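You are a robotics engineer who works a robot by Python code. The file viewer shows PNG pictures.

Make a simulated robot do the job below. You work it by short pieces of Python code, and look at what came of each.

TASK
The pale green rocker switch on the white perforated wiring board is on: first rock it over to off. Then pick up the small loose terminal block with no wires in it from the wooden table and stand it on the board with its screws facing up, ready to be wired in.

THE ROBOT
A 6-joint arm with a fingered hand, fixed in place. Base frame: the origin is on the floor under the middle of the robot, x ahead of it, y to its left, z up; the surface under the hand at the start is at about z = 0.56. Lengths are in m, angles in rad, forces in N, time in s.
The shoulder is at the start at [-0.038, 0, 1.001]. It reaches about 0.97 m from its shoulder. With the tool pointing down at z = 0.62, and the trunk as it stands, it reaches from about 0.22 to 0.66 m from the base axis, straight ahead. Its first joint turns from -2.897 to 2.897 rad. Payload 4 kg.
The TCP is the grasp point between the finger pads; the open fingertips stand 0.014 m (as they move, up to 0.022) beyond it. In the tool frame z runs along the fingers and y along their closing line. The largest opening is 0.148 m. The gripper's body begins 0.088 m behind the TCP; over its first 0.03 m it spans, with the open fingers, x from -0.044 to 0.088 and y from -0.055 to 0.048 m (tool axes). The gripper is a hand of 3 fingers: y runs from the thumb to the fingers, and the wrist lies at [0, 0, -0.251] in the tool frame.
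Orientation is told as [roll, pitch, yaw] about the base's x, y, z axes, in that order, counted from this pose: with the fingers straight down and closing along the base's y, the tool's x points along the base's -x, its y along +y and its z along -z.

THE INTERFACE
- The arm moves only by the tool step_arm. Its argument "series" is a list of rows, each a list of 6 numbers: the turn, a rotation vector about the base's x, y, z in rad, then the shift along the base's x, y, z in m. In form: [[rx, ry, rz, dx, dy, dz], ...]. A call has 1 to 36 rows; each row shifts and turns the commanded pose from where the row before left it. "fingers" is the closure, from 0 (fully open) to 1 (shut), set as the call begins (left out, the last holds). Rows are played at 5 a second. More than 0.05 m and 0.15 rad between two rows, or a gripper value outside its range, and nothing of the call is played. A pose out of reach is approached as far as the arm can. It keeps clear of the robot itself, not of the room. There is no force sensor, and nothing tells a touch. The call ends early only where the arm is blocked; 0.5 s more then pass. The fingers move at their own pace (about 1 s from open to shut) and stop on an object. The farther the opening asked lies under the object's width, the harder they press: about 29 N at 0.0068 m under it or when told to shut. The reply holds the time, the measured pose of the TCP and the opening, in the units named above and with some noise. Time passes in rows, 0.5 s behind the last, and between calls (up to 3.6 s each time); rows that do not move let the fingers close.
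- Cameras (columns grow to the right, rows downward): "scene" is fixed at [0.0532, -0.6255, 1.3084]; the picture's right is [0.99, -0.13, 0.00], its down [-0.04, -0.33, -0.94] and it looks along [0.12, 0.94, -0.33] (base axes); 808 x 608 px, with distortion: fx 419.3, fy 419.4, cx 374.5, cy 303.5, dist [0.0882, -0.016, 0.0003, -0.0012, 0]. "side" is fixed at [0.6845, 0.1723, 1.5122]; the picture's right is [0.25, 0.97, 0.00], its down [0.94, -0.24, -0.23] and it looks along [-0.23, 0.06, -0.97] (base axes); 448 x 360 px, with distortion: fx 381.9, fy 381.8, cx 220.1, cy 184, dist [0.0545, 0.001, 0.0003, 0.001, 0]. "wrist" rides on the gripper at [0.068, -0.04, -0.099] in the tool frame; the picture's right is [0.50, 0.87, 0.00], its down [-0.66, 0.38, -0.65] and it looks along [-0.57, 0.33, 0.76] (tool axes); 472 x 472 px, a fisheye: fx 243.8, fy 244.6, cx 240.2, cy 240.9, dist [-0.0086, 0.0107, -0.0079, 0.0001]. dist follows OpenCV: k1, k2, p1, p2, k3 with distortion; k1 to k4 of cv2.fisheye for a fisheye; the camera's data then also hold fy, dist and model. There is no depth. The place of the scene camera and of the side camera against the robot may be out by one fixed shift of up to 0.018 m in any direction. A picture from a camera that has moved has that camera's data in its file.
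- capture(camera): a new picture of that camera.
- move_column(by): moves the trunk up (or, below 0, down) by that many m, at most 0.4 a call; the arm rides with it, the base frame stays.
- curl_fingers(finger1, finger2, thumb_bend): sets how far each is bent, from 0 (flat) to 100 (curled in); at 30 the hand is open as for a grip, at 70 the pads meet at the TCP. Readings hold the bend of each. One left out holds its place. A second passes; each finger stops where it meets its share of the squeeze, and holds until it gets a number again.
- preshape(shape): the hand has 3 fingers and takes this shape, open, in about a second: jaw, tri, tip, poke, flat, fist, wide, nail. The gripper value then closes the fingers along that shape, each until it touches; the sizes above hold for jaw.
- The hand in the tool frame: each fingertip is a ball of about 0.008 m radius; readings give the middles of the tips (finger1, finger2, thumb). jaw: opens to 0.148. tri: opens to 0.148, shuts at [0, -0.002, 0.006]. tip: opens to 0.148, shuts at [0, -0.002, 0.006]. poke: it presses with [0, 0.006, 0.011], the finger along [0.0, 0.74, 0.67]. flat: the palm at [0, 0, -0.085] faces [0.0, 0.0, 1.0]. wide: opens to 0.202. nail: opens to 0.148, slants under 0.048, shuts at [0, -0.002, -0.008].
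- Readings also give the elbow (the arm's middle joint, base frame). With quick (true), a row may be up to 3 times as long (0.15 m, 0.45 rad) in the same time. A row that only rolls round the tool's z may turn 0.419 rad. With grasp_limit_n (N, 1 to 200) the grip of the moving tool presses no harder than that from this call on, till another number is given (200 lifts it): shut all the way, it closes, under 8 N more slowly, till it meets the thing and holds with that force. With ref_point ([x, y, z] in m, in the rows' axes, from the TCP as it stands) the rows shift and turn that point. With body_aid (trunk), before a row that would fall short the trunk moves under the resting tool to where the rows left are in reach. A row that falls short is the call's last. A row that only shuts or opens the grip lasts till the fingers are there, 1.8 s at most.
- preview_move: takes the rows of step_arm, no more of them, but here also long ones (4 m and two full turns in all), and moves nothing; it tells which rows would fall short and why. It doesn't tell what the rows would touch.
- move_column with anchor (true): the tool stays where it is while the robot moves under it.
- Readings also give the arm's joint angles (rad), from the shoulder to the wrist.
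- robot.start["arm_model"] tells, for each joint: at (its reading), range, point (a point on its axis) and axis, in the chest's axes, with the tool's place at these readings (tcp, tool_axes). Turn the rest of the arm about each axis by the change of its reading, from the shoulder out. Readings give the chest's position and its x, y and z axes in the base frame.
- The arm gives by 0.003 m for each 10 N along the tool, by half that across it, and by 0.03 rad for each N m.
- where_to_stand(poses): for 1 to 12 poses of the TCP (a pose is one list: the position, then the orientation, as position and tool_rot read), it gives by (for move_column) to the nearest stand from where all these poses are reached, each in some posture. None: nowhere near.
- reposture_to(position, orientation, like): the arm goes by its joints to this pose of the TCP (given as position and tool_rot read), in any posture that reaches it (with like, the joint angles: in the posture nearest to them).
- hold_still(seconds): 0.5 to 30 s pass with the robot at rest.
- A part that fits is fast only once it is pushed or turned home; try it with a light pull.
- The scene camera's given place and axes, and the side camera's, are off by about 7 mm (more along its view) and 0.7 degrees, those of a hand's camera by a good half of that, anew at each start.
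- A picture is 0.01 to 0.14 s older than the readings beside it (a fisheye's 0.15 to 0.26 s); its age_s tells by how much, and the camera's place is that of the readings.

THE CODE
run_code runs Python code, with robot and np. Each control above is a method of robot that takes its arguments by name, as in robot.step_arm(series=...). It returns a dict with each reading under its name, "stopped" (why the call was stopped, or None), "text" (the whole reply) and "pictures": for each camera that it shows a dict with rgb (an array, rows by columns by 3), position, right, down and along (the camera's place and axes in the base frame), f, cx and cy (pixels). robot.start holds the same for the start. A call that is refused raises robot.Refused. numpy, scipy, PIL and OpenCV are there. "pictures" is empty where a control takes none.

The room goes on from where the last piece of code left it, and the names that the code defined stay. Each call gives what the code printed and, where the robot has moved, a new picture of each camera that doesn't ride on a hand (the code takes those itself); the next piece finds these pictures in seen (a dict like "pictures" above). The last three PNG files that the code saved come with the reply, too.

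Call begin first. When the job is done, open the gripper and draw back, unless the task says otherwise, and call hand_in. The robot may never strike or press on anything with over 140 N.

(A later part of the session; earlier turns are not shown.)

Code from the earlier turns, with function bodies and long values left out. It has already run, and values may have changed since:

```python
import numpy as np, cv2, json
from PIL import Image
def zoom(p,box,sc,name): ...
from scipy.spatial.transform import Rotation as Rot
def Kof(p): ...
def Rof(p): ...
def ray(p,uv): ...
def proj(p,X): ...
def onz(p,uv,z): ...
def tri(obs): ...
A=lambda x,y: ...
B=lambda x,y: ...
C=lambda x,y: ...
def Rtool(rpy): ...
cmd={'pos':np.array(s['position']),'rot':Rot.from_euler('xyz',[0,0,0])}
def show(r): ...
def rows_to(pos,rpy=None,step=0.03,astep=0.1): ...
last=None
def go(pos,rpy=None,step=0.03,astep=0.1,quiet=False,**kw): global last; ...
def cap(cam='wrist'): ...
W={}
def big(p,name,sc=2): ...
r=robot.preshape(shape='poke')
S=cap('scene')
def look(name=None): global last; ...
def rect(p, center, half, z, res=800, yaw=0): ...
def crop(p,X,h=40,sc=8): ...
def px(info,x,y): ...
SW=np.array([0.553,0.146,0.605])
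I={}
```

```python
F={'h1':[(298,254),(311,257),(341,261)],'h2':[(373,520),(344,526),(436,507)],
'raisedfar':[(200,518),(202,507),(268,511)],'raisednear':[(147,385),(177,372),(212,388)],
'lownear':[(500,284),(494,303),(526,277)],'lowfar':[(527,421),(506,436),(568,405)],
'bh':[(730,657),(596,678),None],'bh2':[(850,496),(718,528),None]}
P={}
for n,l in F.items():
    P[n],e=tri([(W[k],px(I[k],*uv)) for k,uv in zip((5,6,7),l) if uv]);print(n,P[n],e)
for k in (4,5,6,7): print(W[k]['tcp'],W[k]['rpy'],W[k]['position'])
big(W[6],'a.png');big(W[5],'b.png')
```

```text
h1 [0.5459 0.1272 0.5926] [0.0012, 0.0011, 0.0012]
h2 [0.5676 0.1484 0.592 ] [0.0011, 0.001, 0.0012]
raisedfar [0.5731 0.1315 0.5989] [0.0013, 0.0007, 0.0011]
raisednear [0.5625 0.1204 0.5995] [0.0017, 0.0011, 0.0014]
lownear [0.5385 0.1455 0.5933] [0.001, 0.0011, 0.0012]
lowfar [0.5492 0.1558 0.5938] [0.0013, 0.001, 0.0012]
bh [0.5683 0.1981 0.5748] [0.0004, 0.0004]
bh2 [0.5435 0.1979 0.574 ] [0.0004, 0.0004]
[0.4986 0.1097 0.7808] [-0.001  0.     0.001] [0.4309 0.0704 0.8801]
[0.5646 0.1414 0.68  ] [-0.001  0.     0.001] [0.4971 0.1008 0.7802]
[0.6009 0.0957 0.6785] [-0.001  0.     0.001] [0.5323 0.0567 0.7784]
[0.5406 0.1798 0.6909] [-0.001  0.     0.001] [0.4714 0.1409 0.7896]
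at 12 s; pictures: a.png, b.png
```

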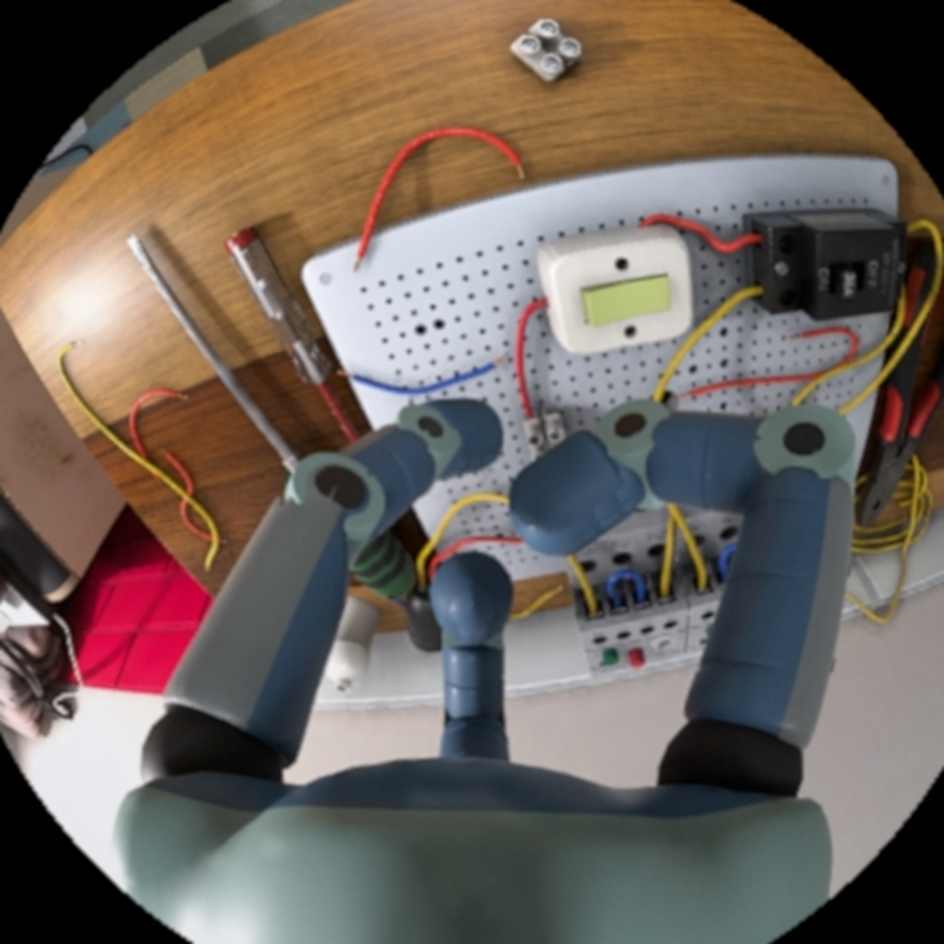

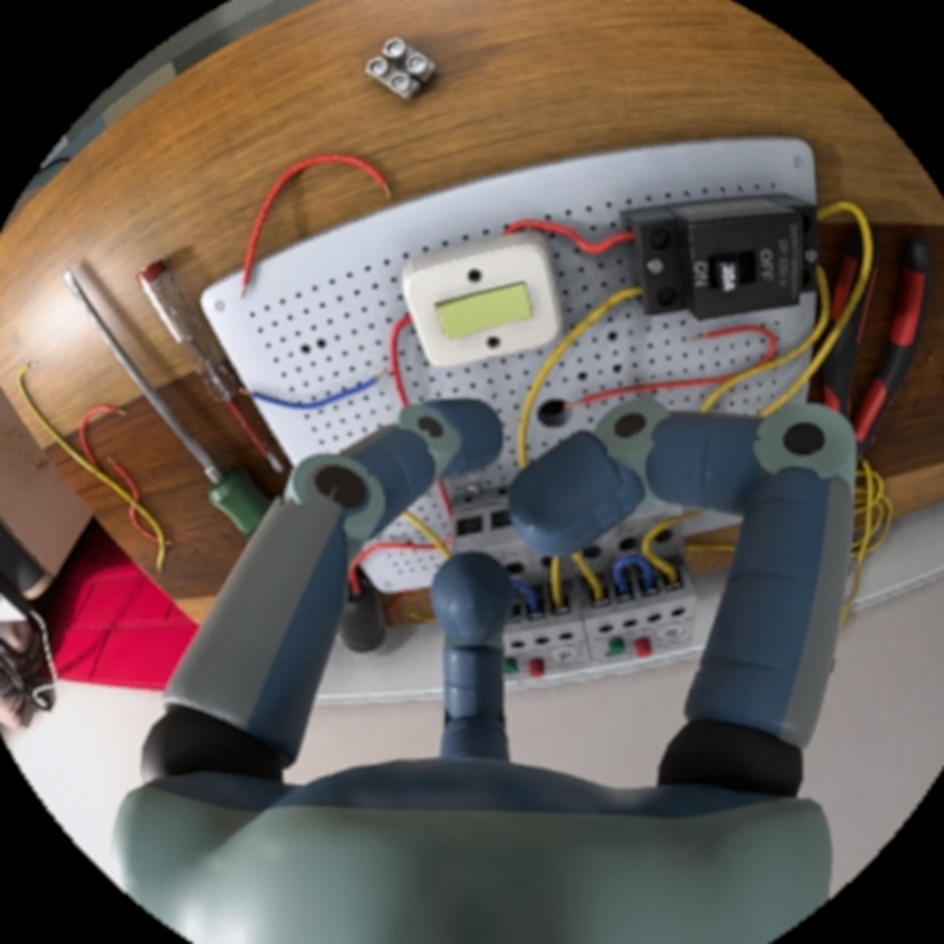

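```python
def Rz(a): return Rot.from_euler('z',a).as_matrix()
views=[(8,[0,0,0.7]),(9,[0,0,1.3]),(10,[0,0,-0.8]),(11,[0,0,-1.6]),(12,[0,0,-2.4])]
for k,rpy in views:
    t=np.array([0.535,0.105,0.72])+0.6*Rz(rpy[2])@np.array([0.068,0.04,0])
    rows,_,_=rows_to(t,rpy,astep=0.14)
    pv=robot.preview_move(series=rows)['text']
    if 'every row is in reach' not in pv: print(k,pv); break
    go(t,rpy,astep=0.14,quiet=True); look(k); print(k,W[k]['tcp'],W[k]['rpy'],last['joint angles'])
def mosaic(ks,name,n=3,sc=1):
    ims=[W[k]['rgb'] for k in ks]
    while len(ims)%n: ims.append(np.zeros_like(ims[0]))
    M=np.vstack([np.hstack(ims[i:i+n]) for i in range(0,len(ims),n)])
    Image.fromarray(M).save(name)
mosaic([k for k in range(7,13) if k in W],'a.png')
```

```text
8 [0.5518 0.1515 0.7208] [ 0.004 -0.002  0.698] [-0.267, 0.588, 0.0, 1.401, -0.072, 0.932, -1.967]
9 [0.5238 0.1514 0.7202] [ 0.002 -0.003  1.297] [-0.279, 0.525, 0.0, 1.529, -0.079, 0.866, -2.545]
10 [0.5827 0.0932 0.7198] [ 0.004  0.002 -0.797] [-0.157, 0.628, 0.0, 1.311, -0.04, 0.972, -0.599]
11 [0.5585 0.0651 0.7202] [ 0.     0.004 -1.598] [-0.113, 0.562, 0.0, 1.442, -0.028, 0.909, 0.155]
12 [0.5227 0.0604 0.7203] [-1.000e-03  2.000e-03 -2.398e+00] [-0.113, 0.476, 0.0, 1.609, -0.031, 0.826, 0.96]
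at 24 s; pictures: scene, side, a.png
```

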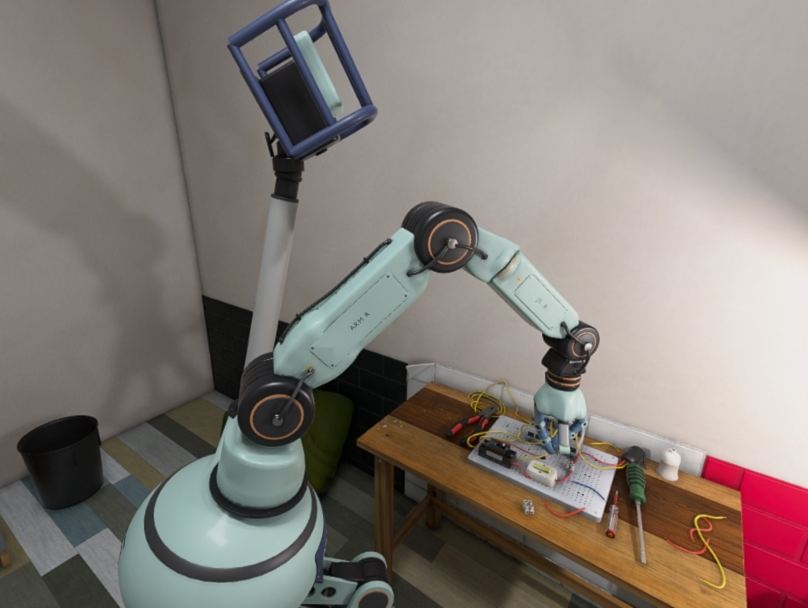

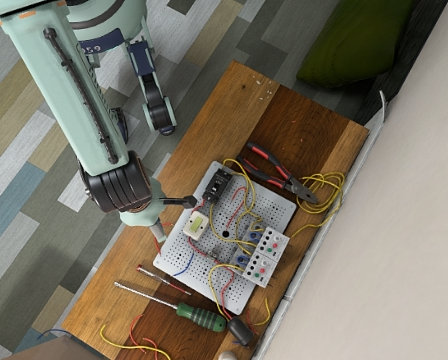

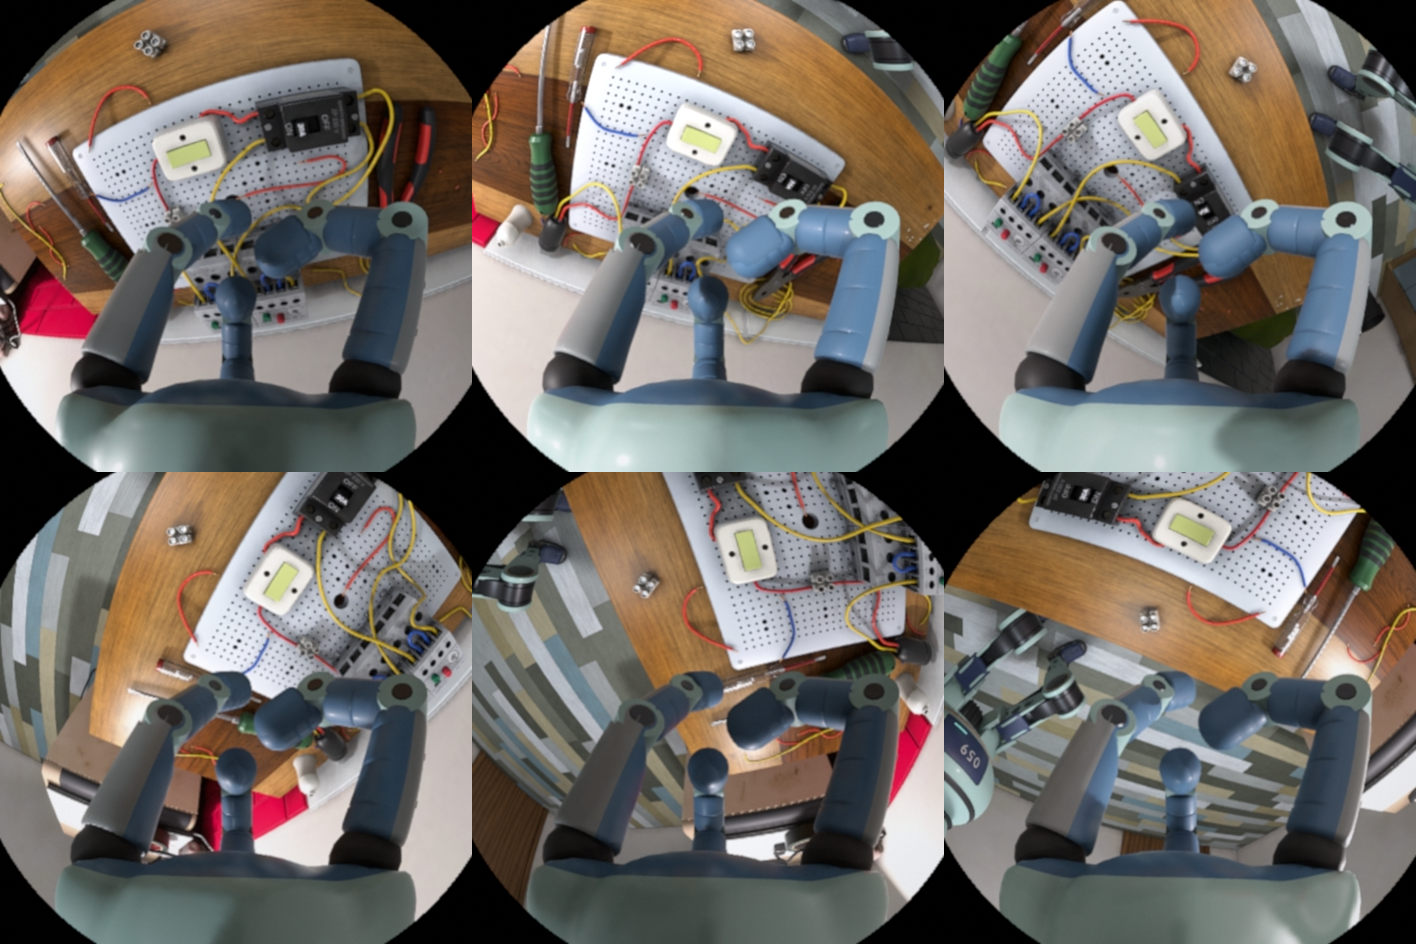

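```python
go([0.54,0.11,0.72],[0,0,0],astep=0.14,quiet=True)
views=[(13,[0.54,0.11,0.71],[0,0.4,0]),(14,[0.54,0.11,0.71],[-0.4,0.2,0]),(15,[0.57,0.12,0.71],[0.4,0.1,0]),(16,[0.59,0.12,0.72],[0,-0.3,0])]
for k,t,rpy in views:
    rows,_,_=rows_to(t,rpy,astep=0.12)
    pv=robot.preview_move(series=rows)['text']
    if 'every row is in reach' not in pv: print(k,pv); continue
    go(t,rpy,astep=0.12,quiet=True); look(k); print(k,W[k]['tcp'],W[k]['rpy'],last['joint angles'])
go([0.55,0.12,0.72],[0,0,0],quiet=True); look(17)
mosaic([k for k in range(13,18) if k in W],'a.png')
```

```text
13 [0.5403 0.1091 0.7101] [0.002 0.403 0.003] [-0.169, 0.848, 0.0, 0.962, 0.03, 1.501, -1.41]
14 [0.54   0.11   0.7097] [-0.399  0.2    0.006] [-0.339, 0.775, 0.0, 1.145, -0.396, 1.351, -1.119]
15 [0.5706 0.1205 0.7085] [0.398 0.097 0.005] [-0.038, 0.686, 0.0, 1.293, 0.454, 1.063, -1.768]
16 [0.59   0.1206 0.7184] [ 0.002 -0.3    0.005] [-0.227, 0.508, 0.0, 1.599, -0.223, 0.525, -1.185]
at 38 s; pictures: scene, side, a.png
```

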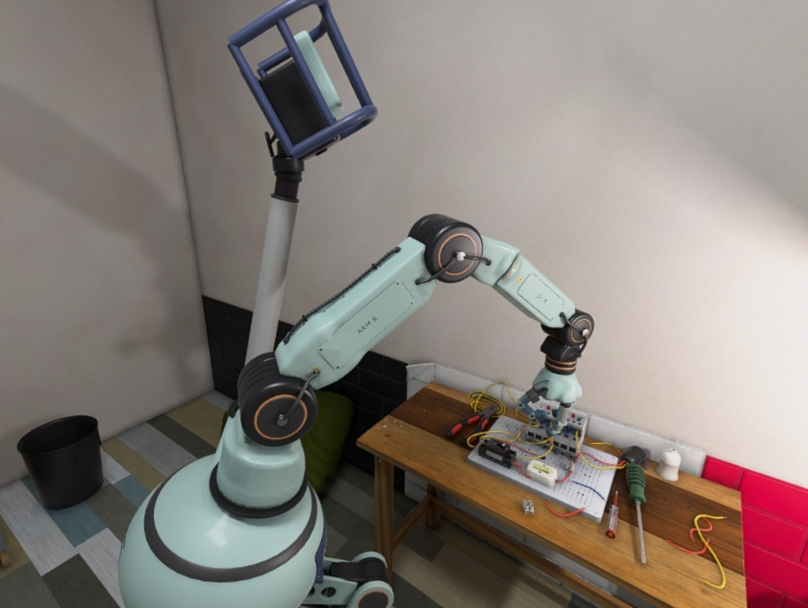

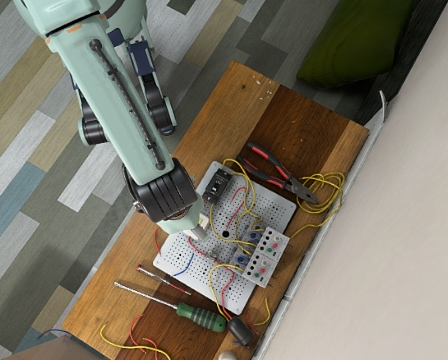

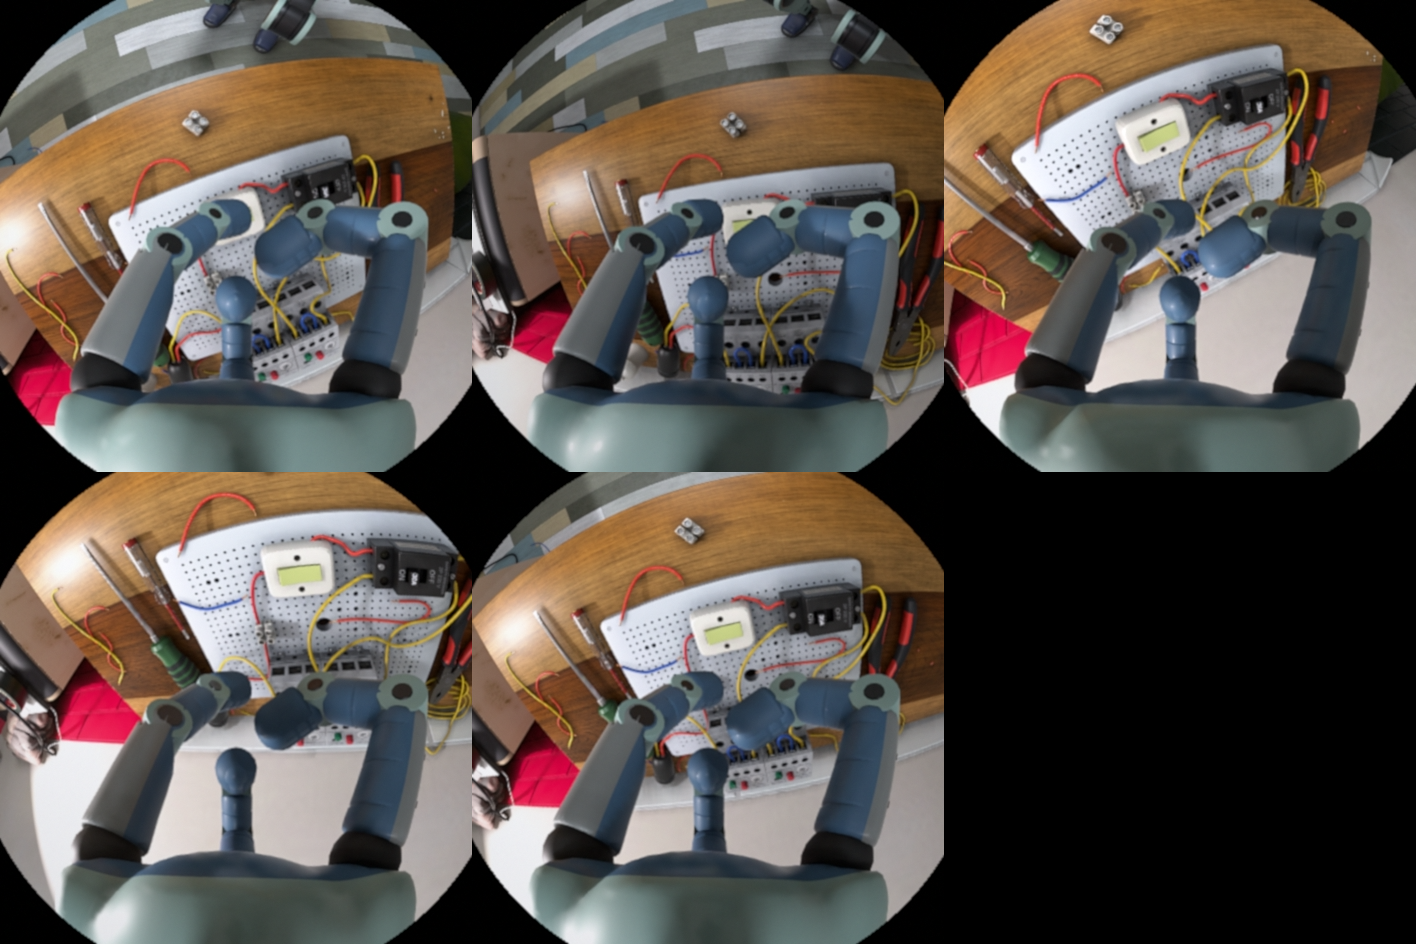

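```python
from scipy.optimize import least_squares
ks=[k for k in range(4,18)]
# finger mask for poke
mask=np.full((472,472),255,np.uint8)
cv2.fillPoly(mask,[np.array([(0,472),(40,400),(135,230),(190,190),(255,190),(300,185),(430,190),(440,380),(472,472)])],0)
cv2.circle(mask,(240,241),262+60,0,120)
cen=(0.56,0.13);half=0.18;res=720;Z=0.574
def rectmap(p,z=Z):
    g=np.linspace(half,-half,res);a,b=np.meshgrid(g,g,indexing='ij')
    X=np.c_[cen[0]+a.ravel(),cen[1]+b.ravel(),np.full(a.size,z)]
    return proj(p,X).reshape(res,res,2).astype(np.float32)
RM={k:rectmap(W[k]) for k in ks}
G={k:cv2.remap(cv2.cvtColor(W[k]['rgb'],cv2.COLOR_RGB2GRAY),RM[k][...,0],RM[k][...,1],cv2.INTER_CUBIC) for k in ks}
MK={k:cv2.remap(mask,RM[k][...,0],RM[k][...,1],cv2.INTER_NEAREST) for k in ks}
ref=17
m=cv2.erode(MK[ref],np.ones((41,41),np.uint8))
pts=cv2.goodFeaturesToTrack(cv2.GaussianBlur(G[ref],(0,0),1.5),250,0.02,14,mask=m,blockSize=7)[:,0].astype(int)
# keep those on the flat board only
def w_of(x,y): 
    g=lambda i: half-2*half*i/(res-1)
    return np.array([cen[0]+g(y),cen[1]+g(x)])
def bil(M,x,y): return cv2.getRectSubPix(np.ascontiguousarray(M[...,0]),(1,1),(x,y))[0,0],cv2.getRectSubPix(np.ascontiguousarray(M[...,1]),(1,1),(x,y))[0,0]
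obs=[];H=22;SR=22
for i,(x,y) in enumerate(pts):
    if min(x,y)<H+SR+1 or max(x,y)>res-H-SR-2: continue
    T=G[ref][y-H:y+H+1,x-H:x+H+1]; o=[(ref,bil(RM[ref],float(x),float(y)))]
    for k in ks:
        if k==ref: continue
        Sx=G[k][y-H-SR:y+H+SR+1,x-H-SR:x+H+SR+1]
        c=cv2.matchTemplate(Sx,T,cv2.TM_CCOEFF_NORMED); j=np.unravel_index(c.argmax(),c.shape)
        if c[j]<0.85 or min(j)==0 or max(j)==2*SR: continue
        c2=c.copy(); c2[max(0,j[0]-6):j[0]+7,max(0,j[1]-6):j[1]+7]=-1
        if c2.max()>c[j]-0.06: continue
        dy=0.5*(c[j[0]-1,j[1]]-c[j[0]+1,j[1]])/(c[j[0]-1,j[1]]-2*c[j]+c[j[0]+1,j[1]])
        dx=0.5*(c[j[0],j[1]-1]-c[j[0],j[1]+1])/(c[j[0],j[1]-1]-2*c[j]+c[j[0],j[1]+1])
        xx,yy=x+j[1]-SR+dx,y+j[0]-SR+dy
        if MK[k][int(yy)-H:int(yy)+H,int(xx)-H:int(xx)+H].min()==0: continue
        o.append((k,bil(RM[k],float(xx),float(yy))))
    if len(o)>=5: obs.append(o)
print(len(obs),{k:sum(any(a==k for a,_ in o) for o in obs) for k in ks})
Image.fromarray(np.hstack([G[17],G[11]])).save('a.png')
```

```text
90 {4: 54, 5: 85, 6: 62, 7: 68, 8: 59, 9: 46, 10: 50, 11: 33, 12: 41, 13: 20, 14: 8, 15: 61, 16: 82, 17: 90}
at 38 s; pictures: a.png
```

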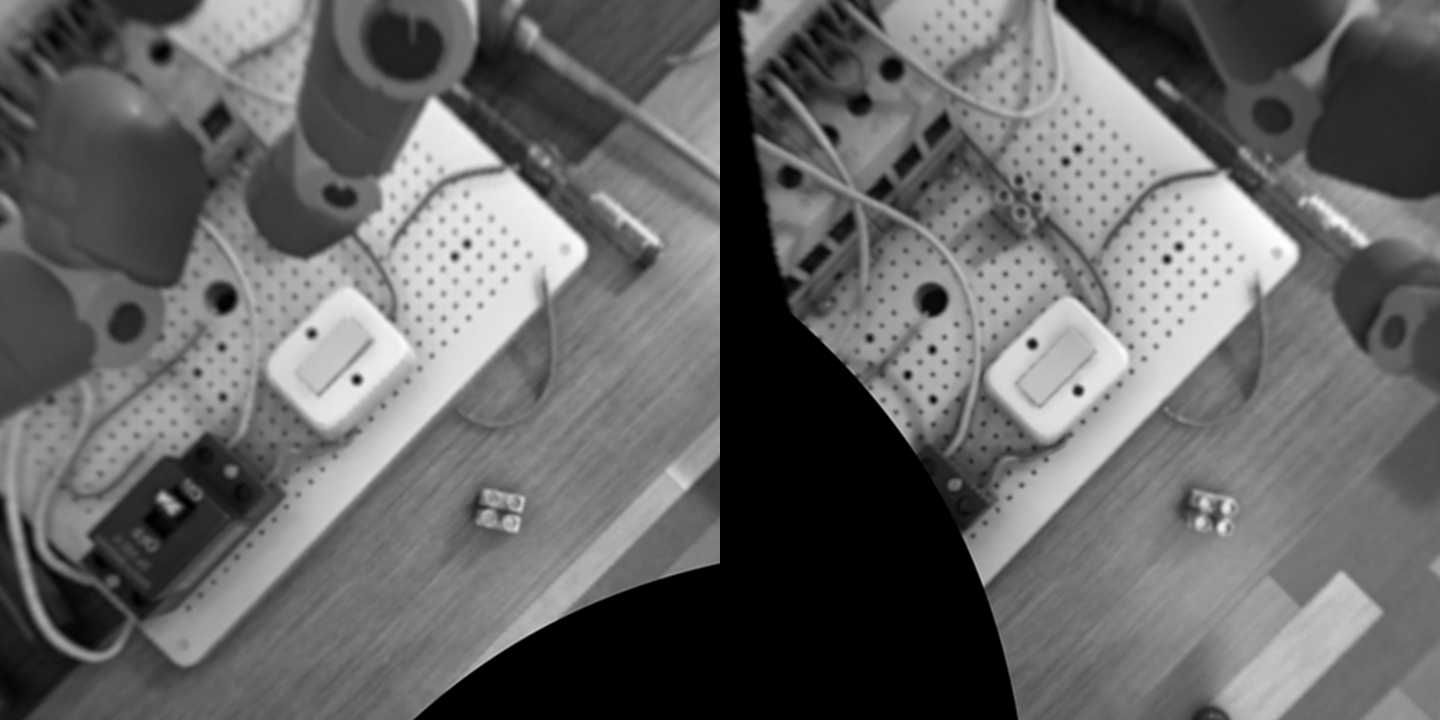

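```python
from scipy.sparse import lil_matrix
def corr(p,c,e=None):
    q=dict(p);R=Rof(p).T
    pos=p['position']+R@c[:3]; R=R@Rot.from_rotvec(c[3:6]).as_matrix()
    if e is not None:
        pos=pos+e[:3]; R=Rot.from_rotvec(e[3:]).as_matrix()@R
    q['position']=pos;q['right'],q['down'],q['along']=R.T
    return q
X0=np.array([tri([(W[k],uv) for k,uv in o])[0] for o in obs])
byk={k:([i for i,o in enumerate(obs) if any(a==k for a,_ in o)],np.array([uv for o in obs for a,uv in o if a==k],float)) for k in ks}
nk=len(ks)
def fun(v):
    c=v[:6];E=v[6:6+6*nk].reshape(nk,6);X=v[6+6*nk:].reshape(-1,3)
    r=[c[:3]/0.004,c[3:]/0.007]
    for j,k in enumerate(ks):
        idx,uv=byk[k]
        d=(proj(corr(W[k],c,E[j]),X[idx])-uv)/0.3
        n=np.linalg.norm(d,axis=1,keepdims=True)+1e-9
        d=d*np.sqrt(np.log1p(n**2))/n
        r+= [d.ravel(),E[j,:3]/0.0007,E[j,3:]/0.002]
    return np.concatenate(r)
v0=np.r_[np.zeros(6+6*nk),X0.ravel()]
sol=least_squares(fun,v0,x_scale=0.001,max_nfev=80)
CAL=sol.x[:6];E=sol.x[6:6+6*nk].reshape(nk,6);X=sol.x[6+6*nk:].reshape(-1,3)
cov=np.linalg.inv(sol.jac.T@sol.jac)
print('cal',CAL.round(4),'sd',np.sqrt(np.diag(cov))[:6].round(4),sol.cost,len(sol.fun))
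print((E*1000).round(1))
print(np.sort(X[:,2]).round(4))
WC={k:corr(W[k],CAL,E[j]) for j,k in enumerate(ks)}
for n,l in F.items():
    P[n],e=tri([(WC[k],px(I[k],*uv)) for k,uv in zip((5,6,7),l) if uv]);print(n,P[n],e)
```

```text
cal [ 0.002   0.0015 -0.0001 -0.0074  0.0014  0.0025] sd [0.0004 0.0008 0.0009 0.0016 0.0024 0.0027] 216.4904450620179 1608
[[-0.1 -0.2  0.1 -0.6  0.1  1.9]
 [-0.7  0.9 -1.   1.6  0.4  0.6]
 [-0.8 -0.1 -0.1 -0.7  1.1  1.7]
 [ 0.5 -0.5  0.4  1.3 -1.5 -0.2]
 [-0.2 -0.4  1.1 -0.7  0.2 -0.9]
 [ 0.5  0.3  0.5  1.3 -1.1 -0.1]
 [-0.4 -0.2  0.2 -0.2 -0.3 -1.3]
 [-0.2  0.5 -0.2  0.9  0.4  0. ]
 [ 0.1 -0.7 -0.3 -1.7 -0.2 -1.4]
 [ 0.4 -0.   0.  -0.1 -0.8 -0.6]
 [-0.1  0.1 -0.4  0.8  0.8 -0. ]
 [ 0.2  0.1 -0.1 -1.3  0.8  0.7]
 [ 0.6  0.4 -0.5  0.2  0.1  0.1]
 [ 0.3 -0.2  0.4 -1.  -0.2 -0.5]]
[0.5594 0.5628 0.5633 0.5698 0.57   0.5701 0.5723 0.5725 0.5726 0.5727
 0.5731 0.5738 0.5739 0.5739 0.5739 0.5741 0.5742 0.5742 0.5742 0.5743
 0.5743 0.5743 0.5743 0.5743 0.5743 0.5743 0.5743 0.5743 0.5743 0.5743
 0.5744 0.5744 0.5744 0.5744 0.5745 0.5746 0.5746 0.5746 0.5747 0.5747
 0.5747 0.5749 0.575  0.575  0.575  0.5753 0.5754 0.5755 0.5755 0.5755
 0.5758 0.5759 0.576  0.5763 0.5763 0.5764 0.5764 0.5765 0.5771 0.5773
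 0.5779 0.5781 0.5783 0.5792 0.5803 0.5805 0.5809 0.5809 0.5813 0.582
 0.5895 0.5922 0.5959 0.5959 0.5959 0.5961 0.5964 0.6006 0.6048 0.6063
 0.6098 0.6123 0.6123 0.6123 0.6125 0.6145 0.6147 0.6189 0.6195 0.6195]
h1 [0.5459 0.1305 0.5959] [0.0001, 0.0001, 0.0001]
h2 [0.5673 0.1515 0.5956] [0.0001, 0.0001, 0.0]
raisedfar [0.5728 0.1348 0.6022] [0.0002, 0.0003, 0.0002]
raisednear [0.5624 0.1238 0.6026] [0.0005, 0.0002, 0.0003]
lownear [0.5385 0.1486 0.5968] [0.0, 0.0002, 0.0001]
lowfar [0.5491 0.1587 0.5974] [0.0002, 0.0001, 0.0001]
bh [0.5688 0.2034 0.5741] [0.0, 0.0]
bh2 [0.5437 0.2032 0.5734] [0.0, 0.0]
at 38 s; pictures: none, as the robot has not moved
```

```python
def lookc(k):
    p=look(k); WC[k]=corr(p,CAL); return WC[k]
def tips(r=None):
    r=r or last
    return np.array(r['position'])+np.array(r['fingertips'])@Rtool(r['tool_rot']).T
go([0.5648,0.1318,0.67],[0,0,0],quiet=True)
go([0.5648,0.1318,0.63],step=0.012)
q=lookc(18); print(tips().round(4))
def draw(q,X,pts,h=70,sc=6,name='a.png'):
    im,inf=crop(q,X,h,sc); a=np.array(im)
    for Y in pts:
        u,v=proj(q,Y)[0]; cv2.circle(a,(int((u+.5-inf[0])*sc),int((v+.5-inf[1])*sc)),4,(255,0,0),-1)
    Image.fromarray(a).save(name); return inf
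draw(q,[0.56,0.137,0.605],[P[n] for n in F]+[tips()[2],[0.565,0.1324,0.6017]])
S=cap('scene'); zoom(S,(490,400,600,500),8,'b.png')
```

```text
{'stopped': None, 'time_s': 40.0, 'position': [0.5651, 0.1332, 0.6307], 'tool_rot': [0.005, 0.001, 0.0], 'opening': 0.0, 'shape': 'poke', 'bend': [78.0, 78.0, 90.0], 'fingertips': [[0.017, 0.0097, -0.0318], [-0.0169, 0.0088, -0.0322], [-0.0004, 0.0004, 0.0054]], 'joint angles': [-0.222, 0.754, 0.0, 1.365, -0.063, 0.801, -1.311], 'elbow': [0.2984, 0.0629, 1.0936]}
[[0.5482 0.1429 0.6629]
 [0.5821 0.142  0.6632]
 [0.5656 0.1337 0.6256]]
at 41 s; pictures: scene, side, a.png, b.png
```

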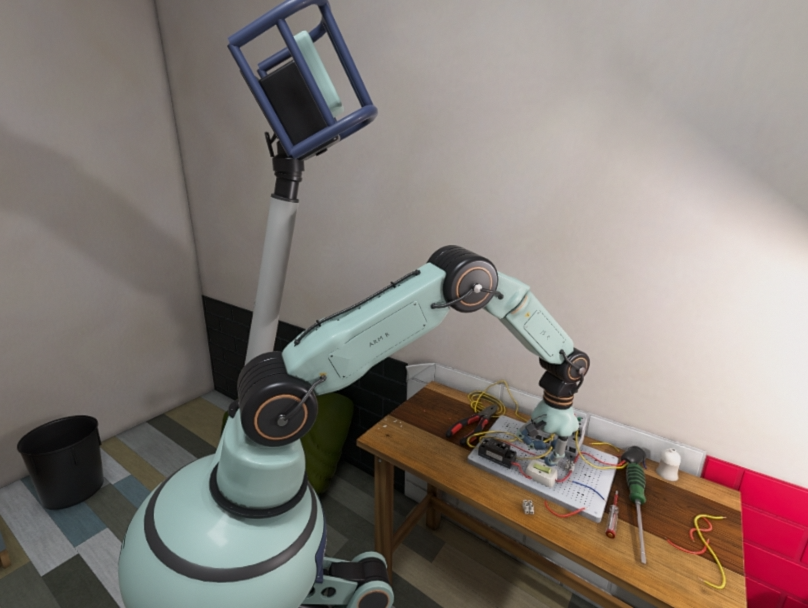

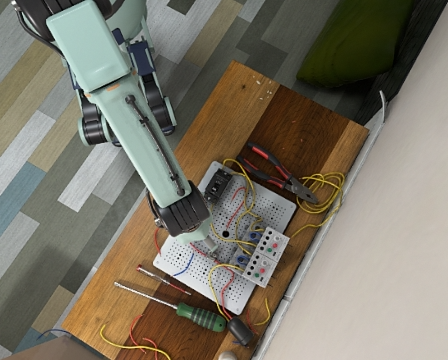

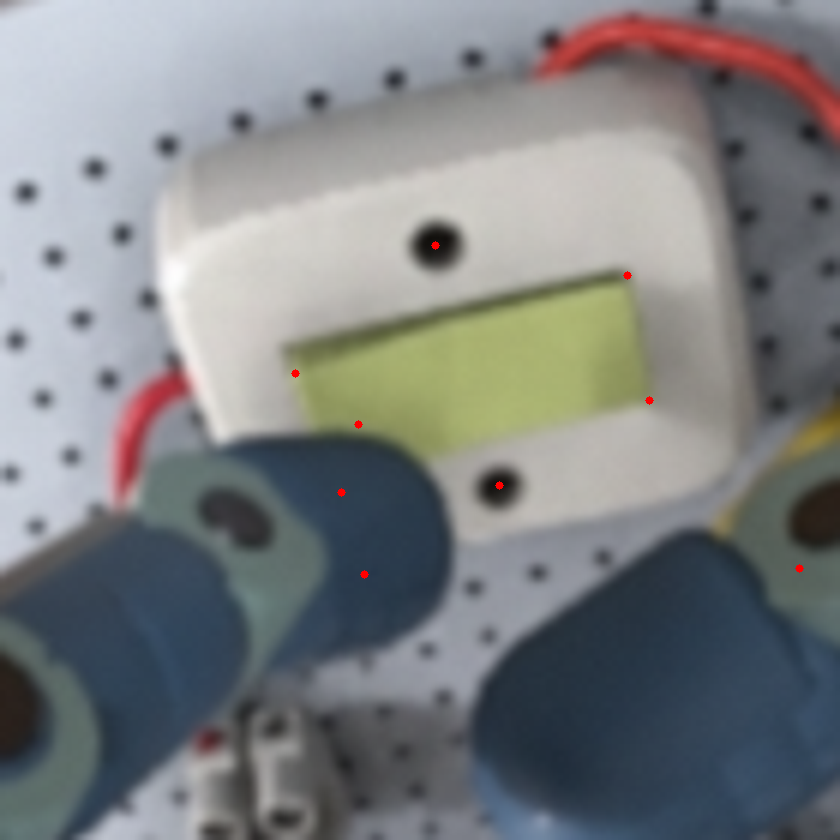

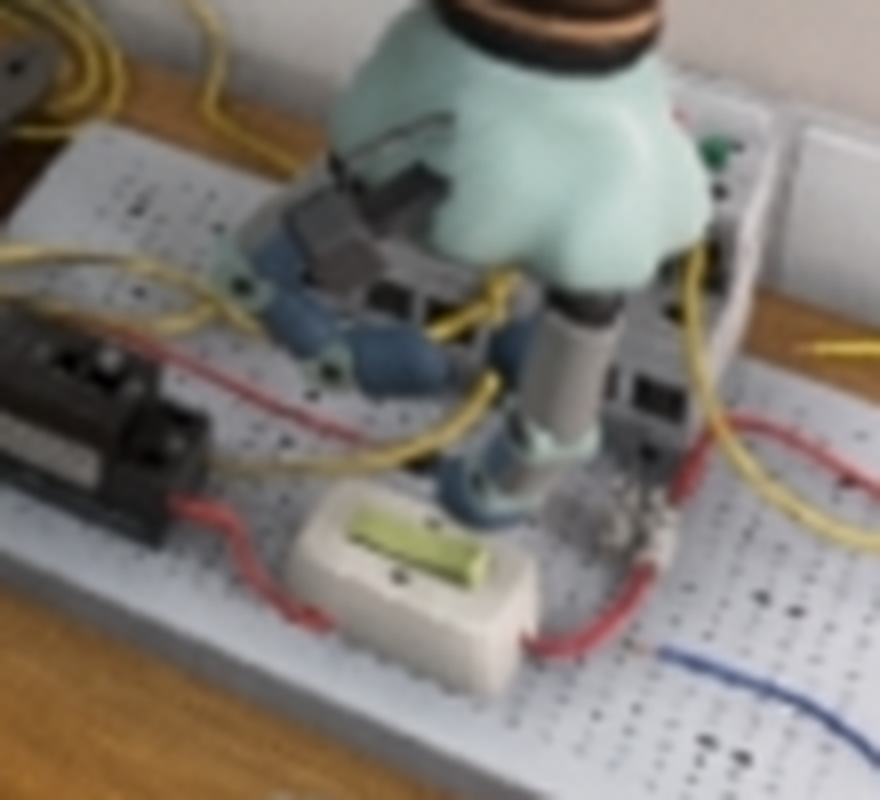

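```python
ims=[]
for k,z in ((19,0.619),(20,0.615),(21,0.612)):
    go([0.5648,0.131,z],step=0.004,quiet=True)
    q=lookc(k); print(z,last['position'],last['tool_rot'],last['bend'],tips()[2].round(4))
    im,_=crop(q,[0.56,0.137,0.6],h=55,sc=5); S=cap('scene')
    ims.append(np.vstack([np.array(im),np.array(Image.fromarray(S['rgb']).crop((518,442,573,492)).resize((550,500),Image.BICUBIC))]))
Image.fromarray(np.hstack(ims)).save('a.png')
```

```text
0.619 [0.5655, 0.1312, 0.6181] [0.004, 0.001, -0.001] [78.0, 78.0, 90.0] [0.5659 0.1316 0.6127]
0.615 [0.5657, 0.1314, 0.6158] [0.004, 0.001, -0.001] [78.0, 78.0, 90.0] [0.5661 0.1318 0.6104]
0.612 [0.567, 0.1302, 0.6139] [0.003, 0.001, -0.001] [78.0, 78.0, 90.0] [0.5672 0.1317 0.6081]
at 44 s; pictures: scene, side, a.png
```

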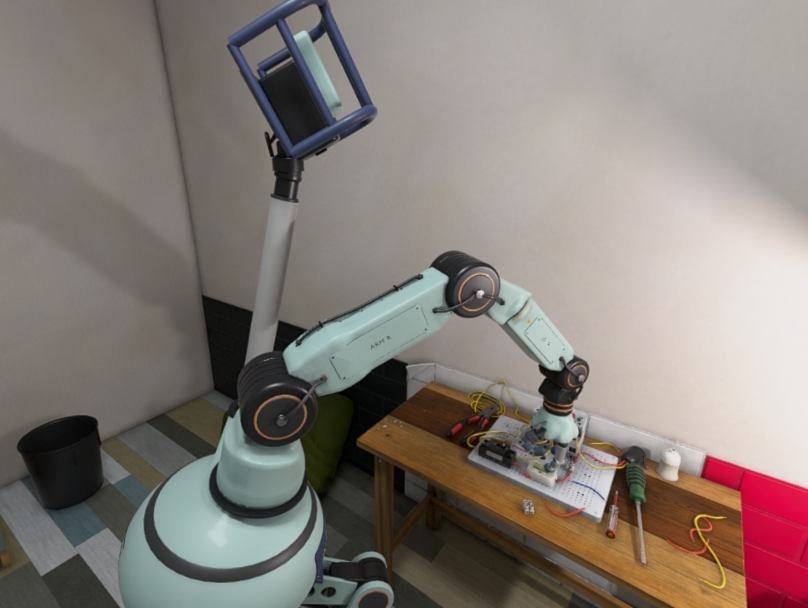

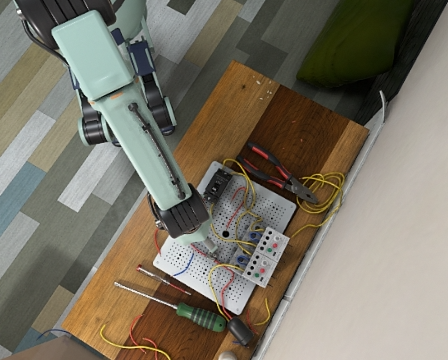

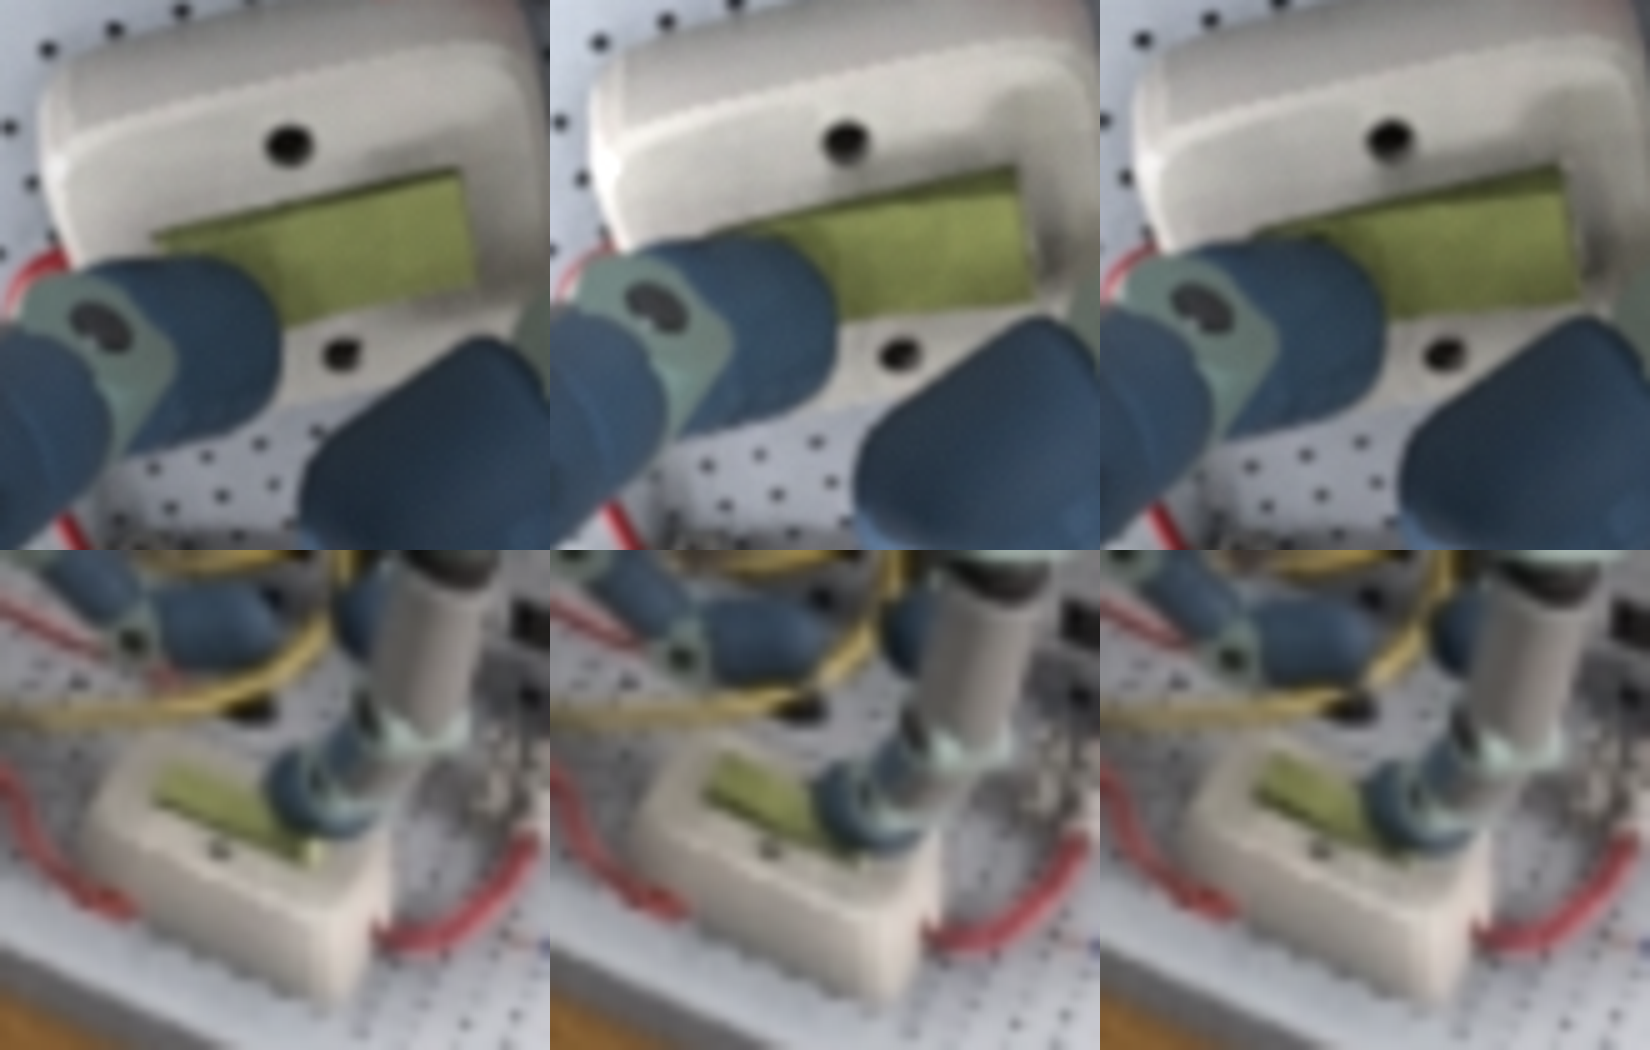

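```python
go([0.5648,0.131,0.64],step=0.008,quiet=True)
go([0.565,0.14,0.68],quiet=True); q=lookc(22)
go([0.54,0.18,0.69],quiet=True); q=lookc(23)
a=[np.array(crop(WC[k],[0.5566,0.141,0.598],h=45,sc=6)[0]) for k in (5,22,7,23)]
Image.fromarray(np.vstack([np.hstack(a[:2]),np.hstack(a[2:])])).save('a.png')
S=cap('scene'); zoom(S,(490,420,600,530),8,'b.png')
```

```text
at 48 s; pictures: scene, side, a.png, b.png
```

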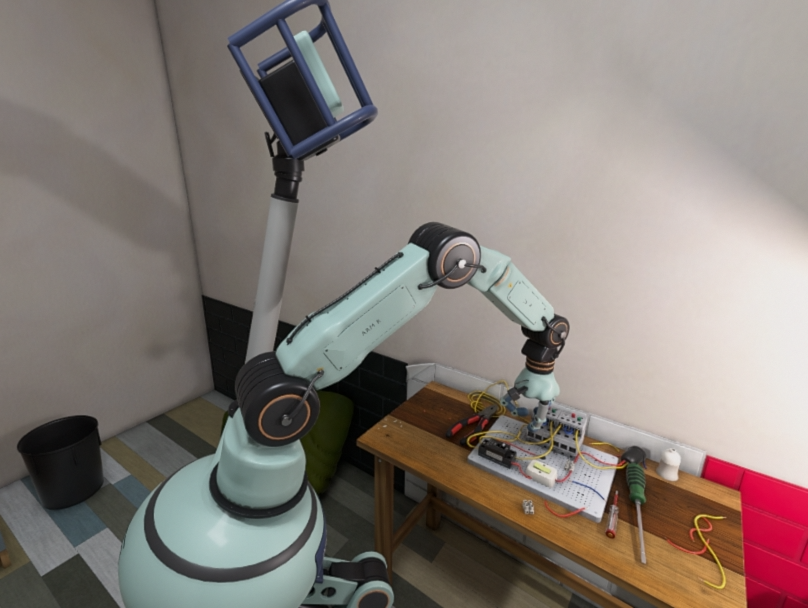

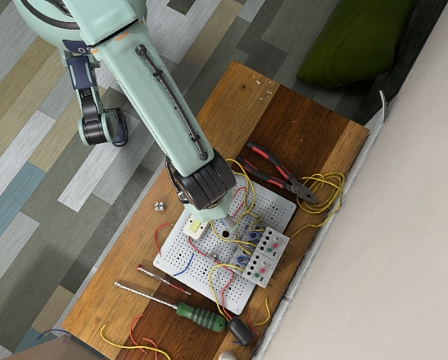

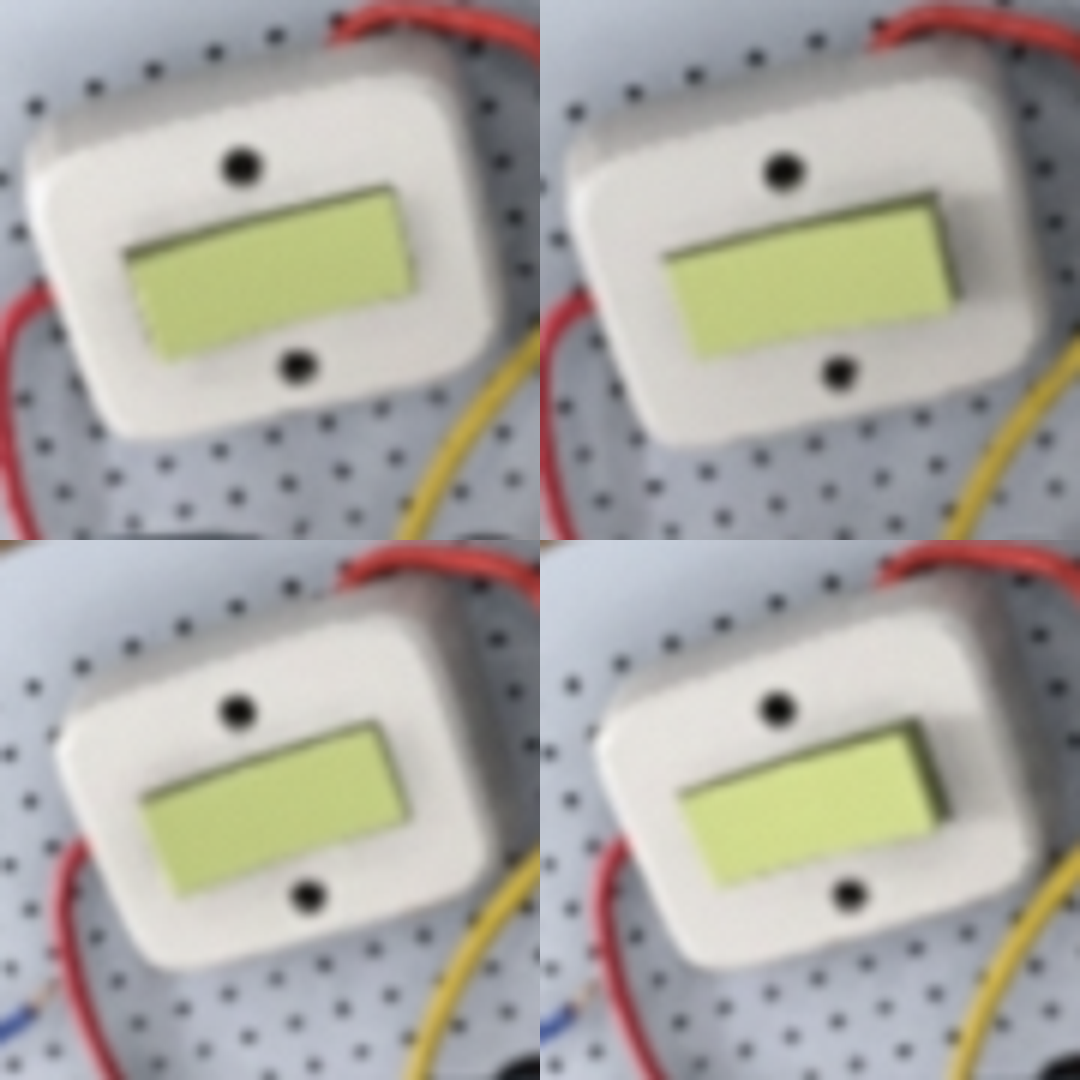

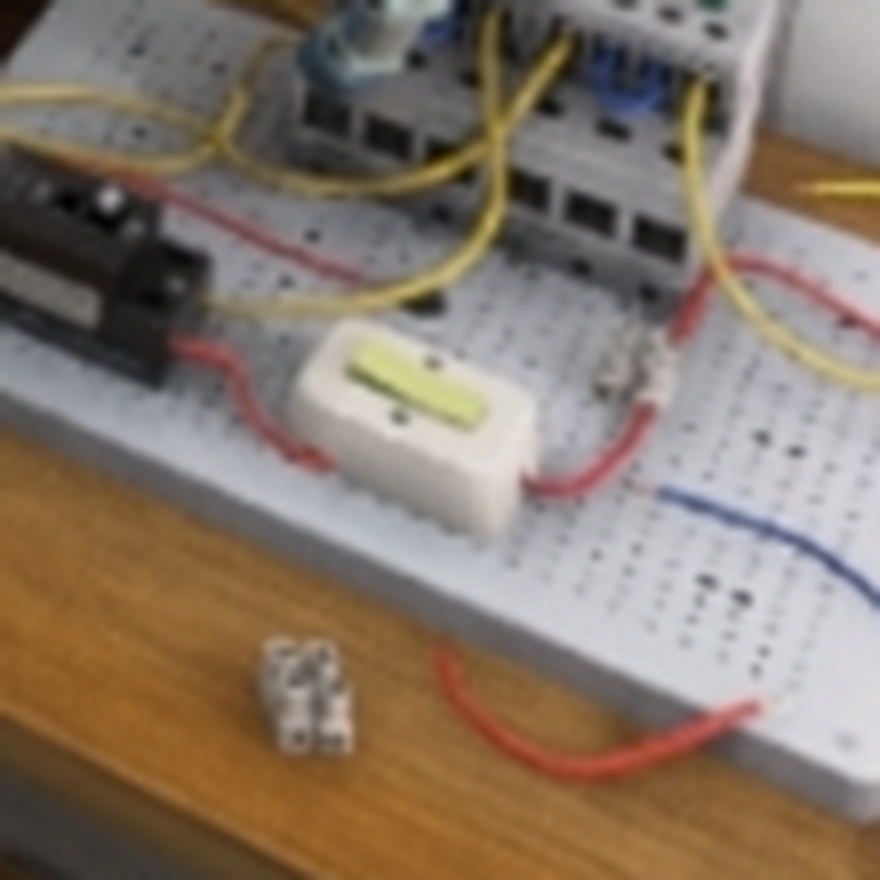

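```python
BL=np.array([0.484,0.060,0.57])
go([0.50,0.07,0.68],quiet=True)
go([0.50,0.07,0.625],quiet=True); lookc(24)
go([0.46,0.05,0.635],quiet=True); lookc(25)
go([0.48,0.02,0.625],quiet=True); lookc(26)
go([0.45,0.08,0.64],[0,0,-0.6],quiet=True); lookc(27)
a=[]
for k in (24,25,26,27):
    im,I[k]=crop(WC[k],BL,h=30,sc=10); a.append(np.array(im))
Image.fromarray(np.vstack([np.hstack(a[:2]),np.hstack(a[2:])])).save('a.png')
Image.fromarray(rect(WC[24],BL,0.03,0.574,res=600)).save('b.png')
```

```text
at 56 s; pictures: scene, side, a.png, b.png
```

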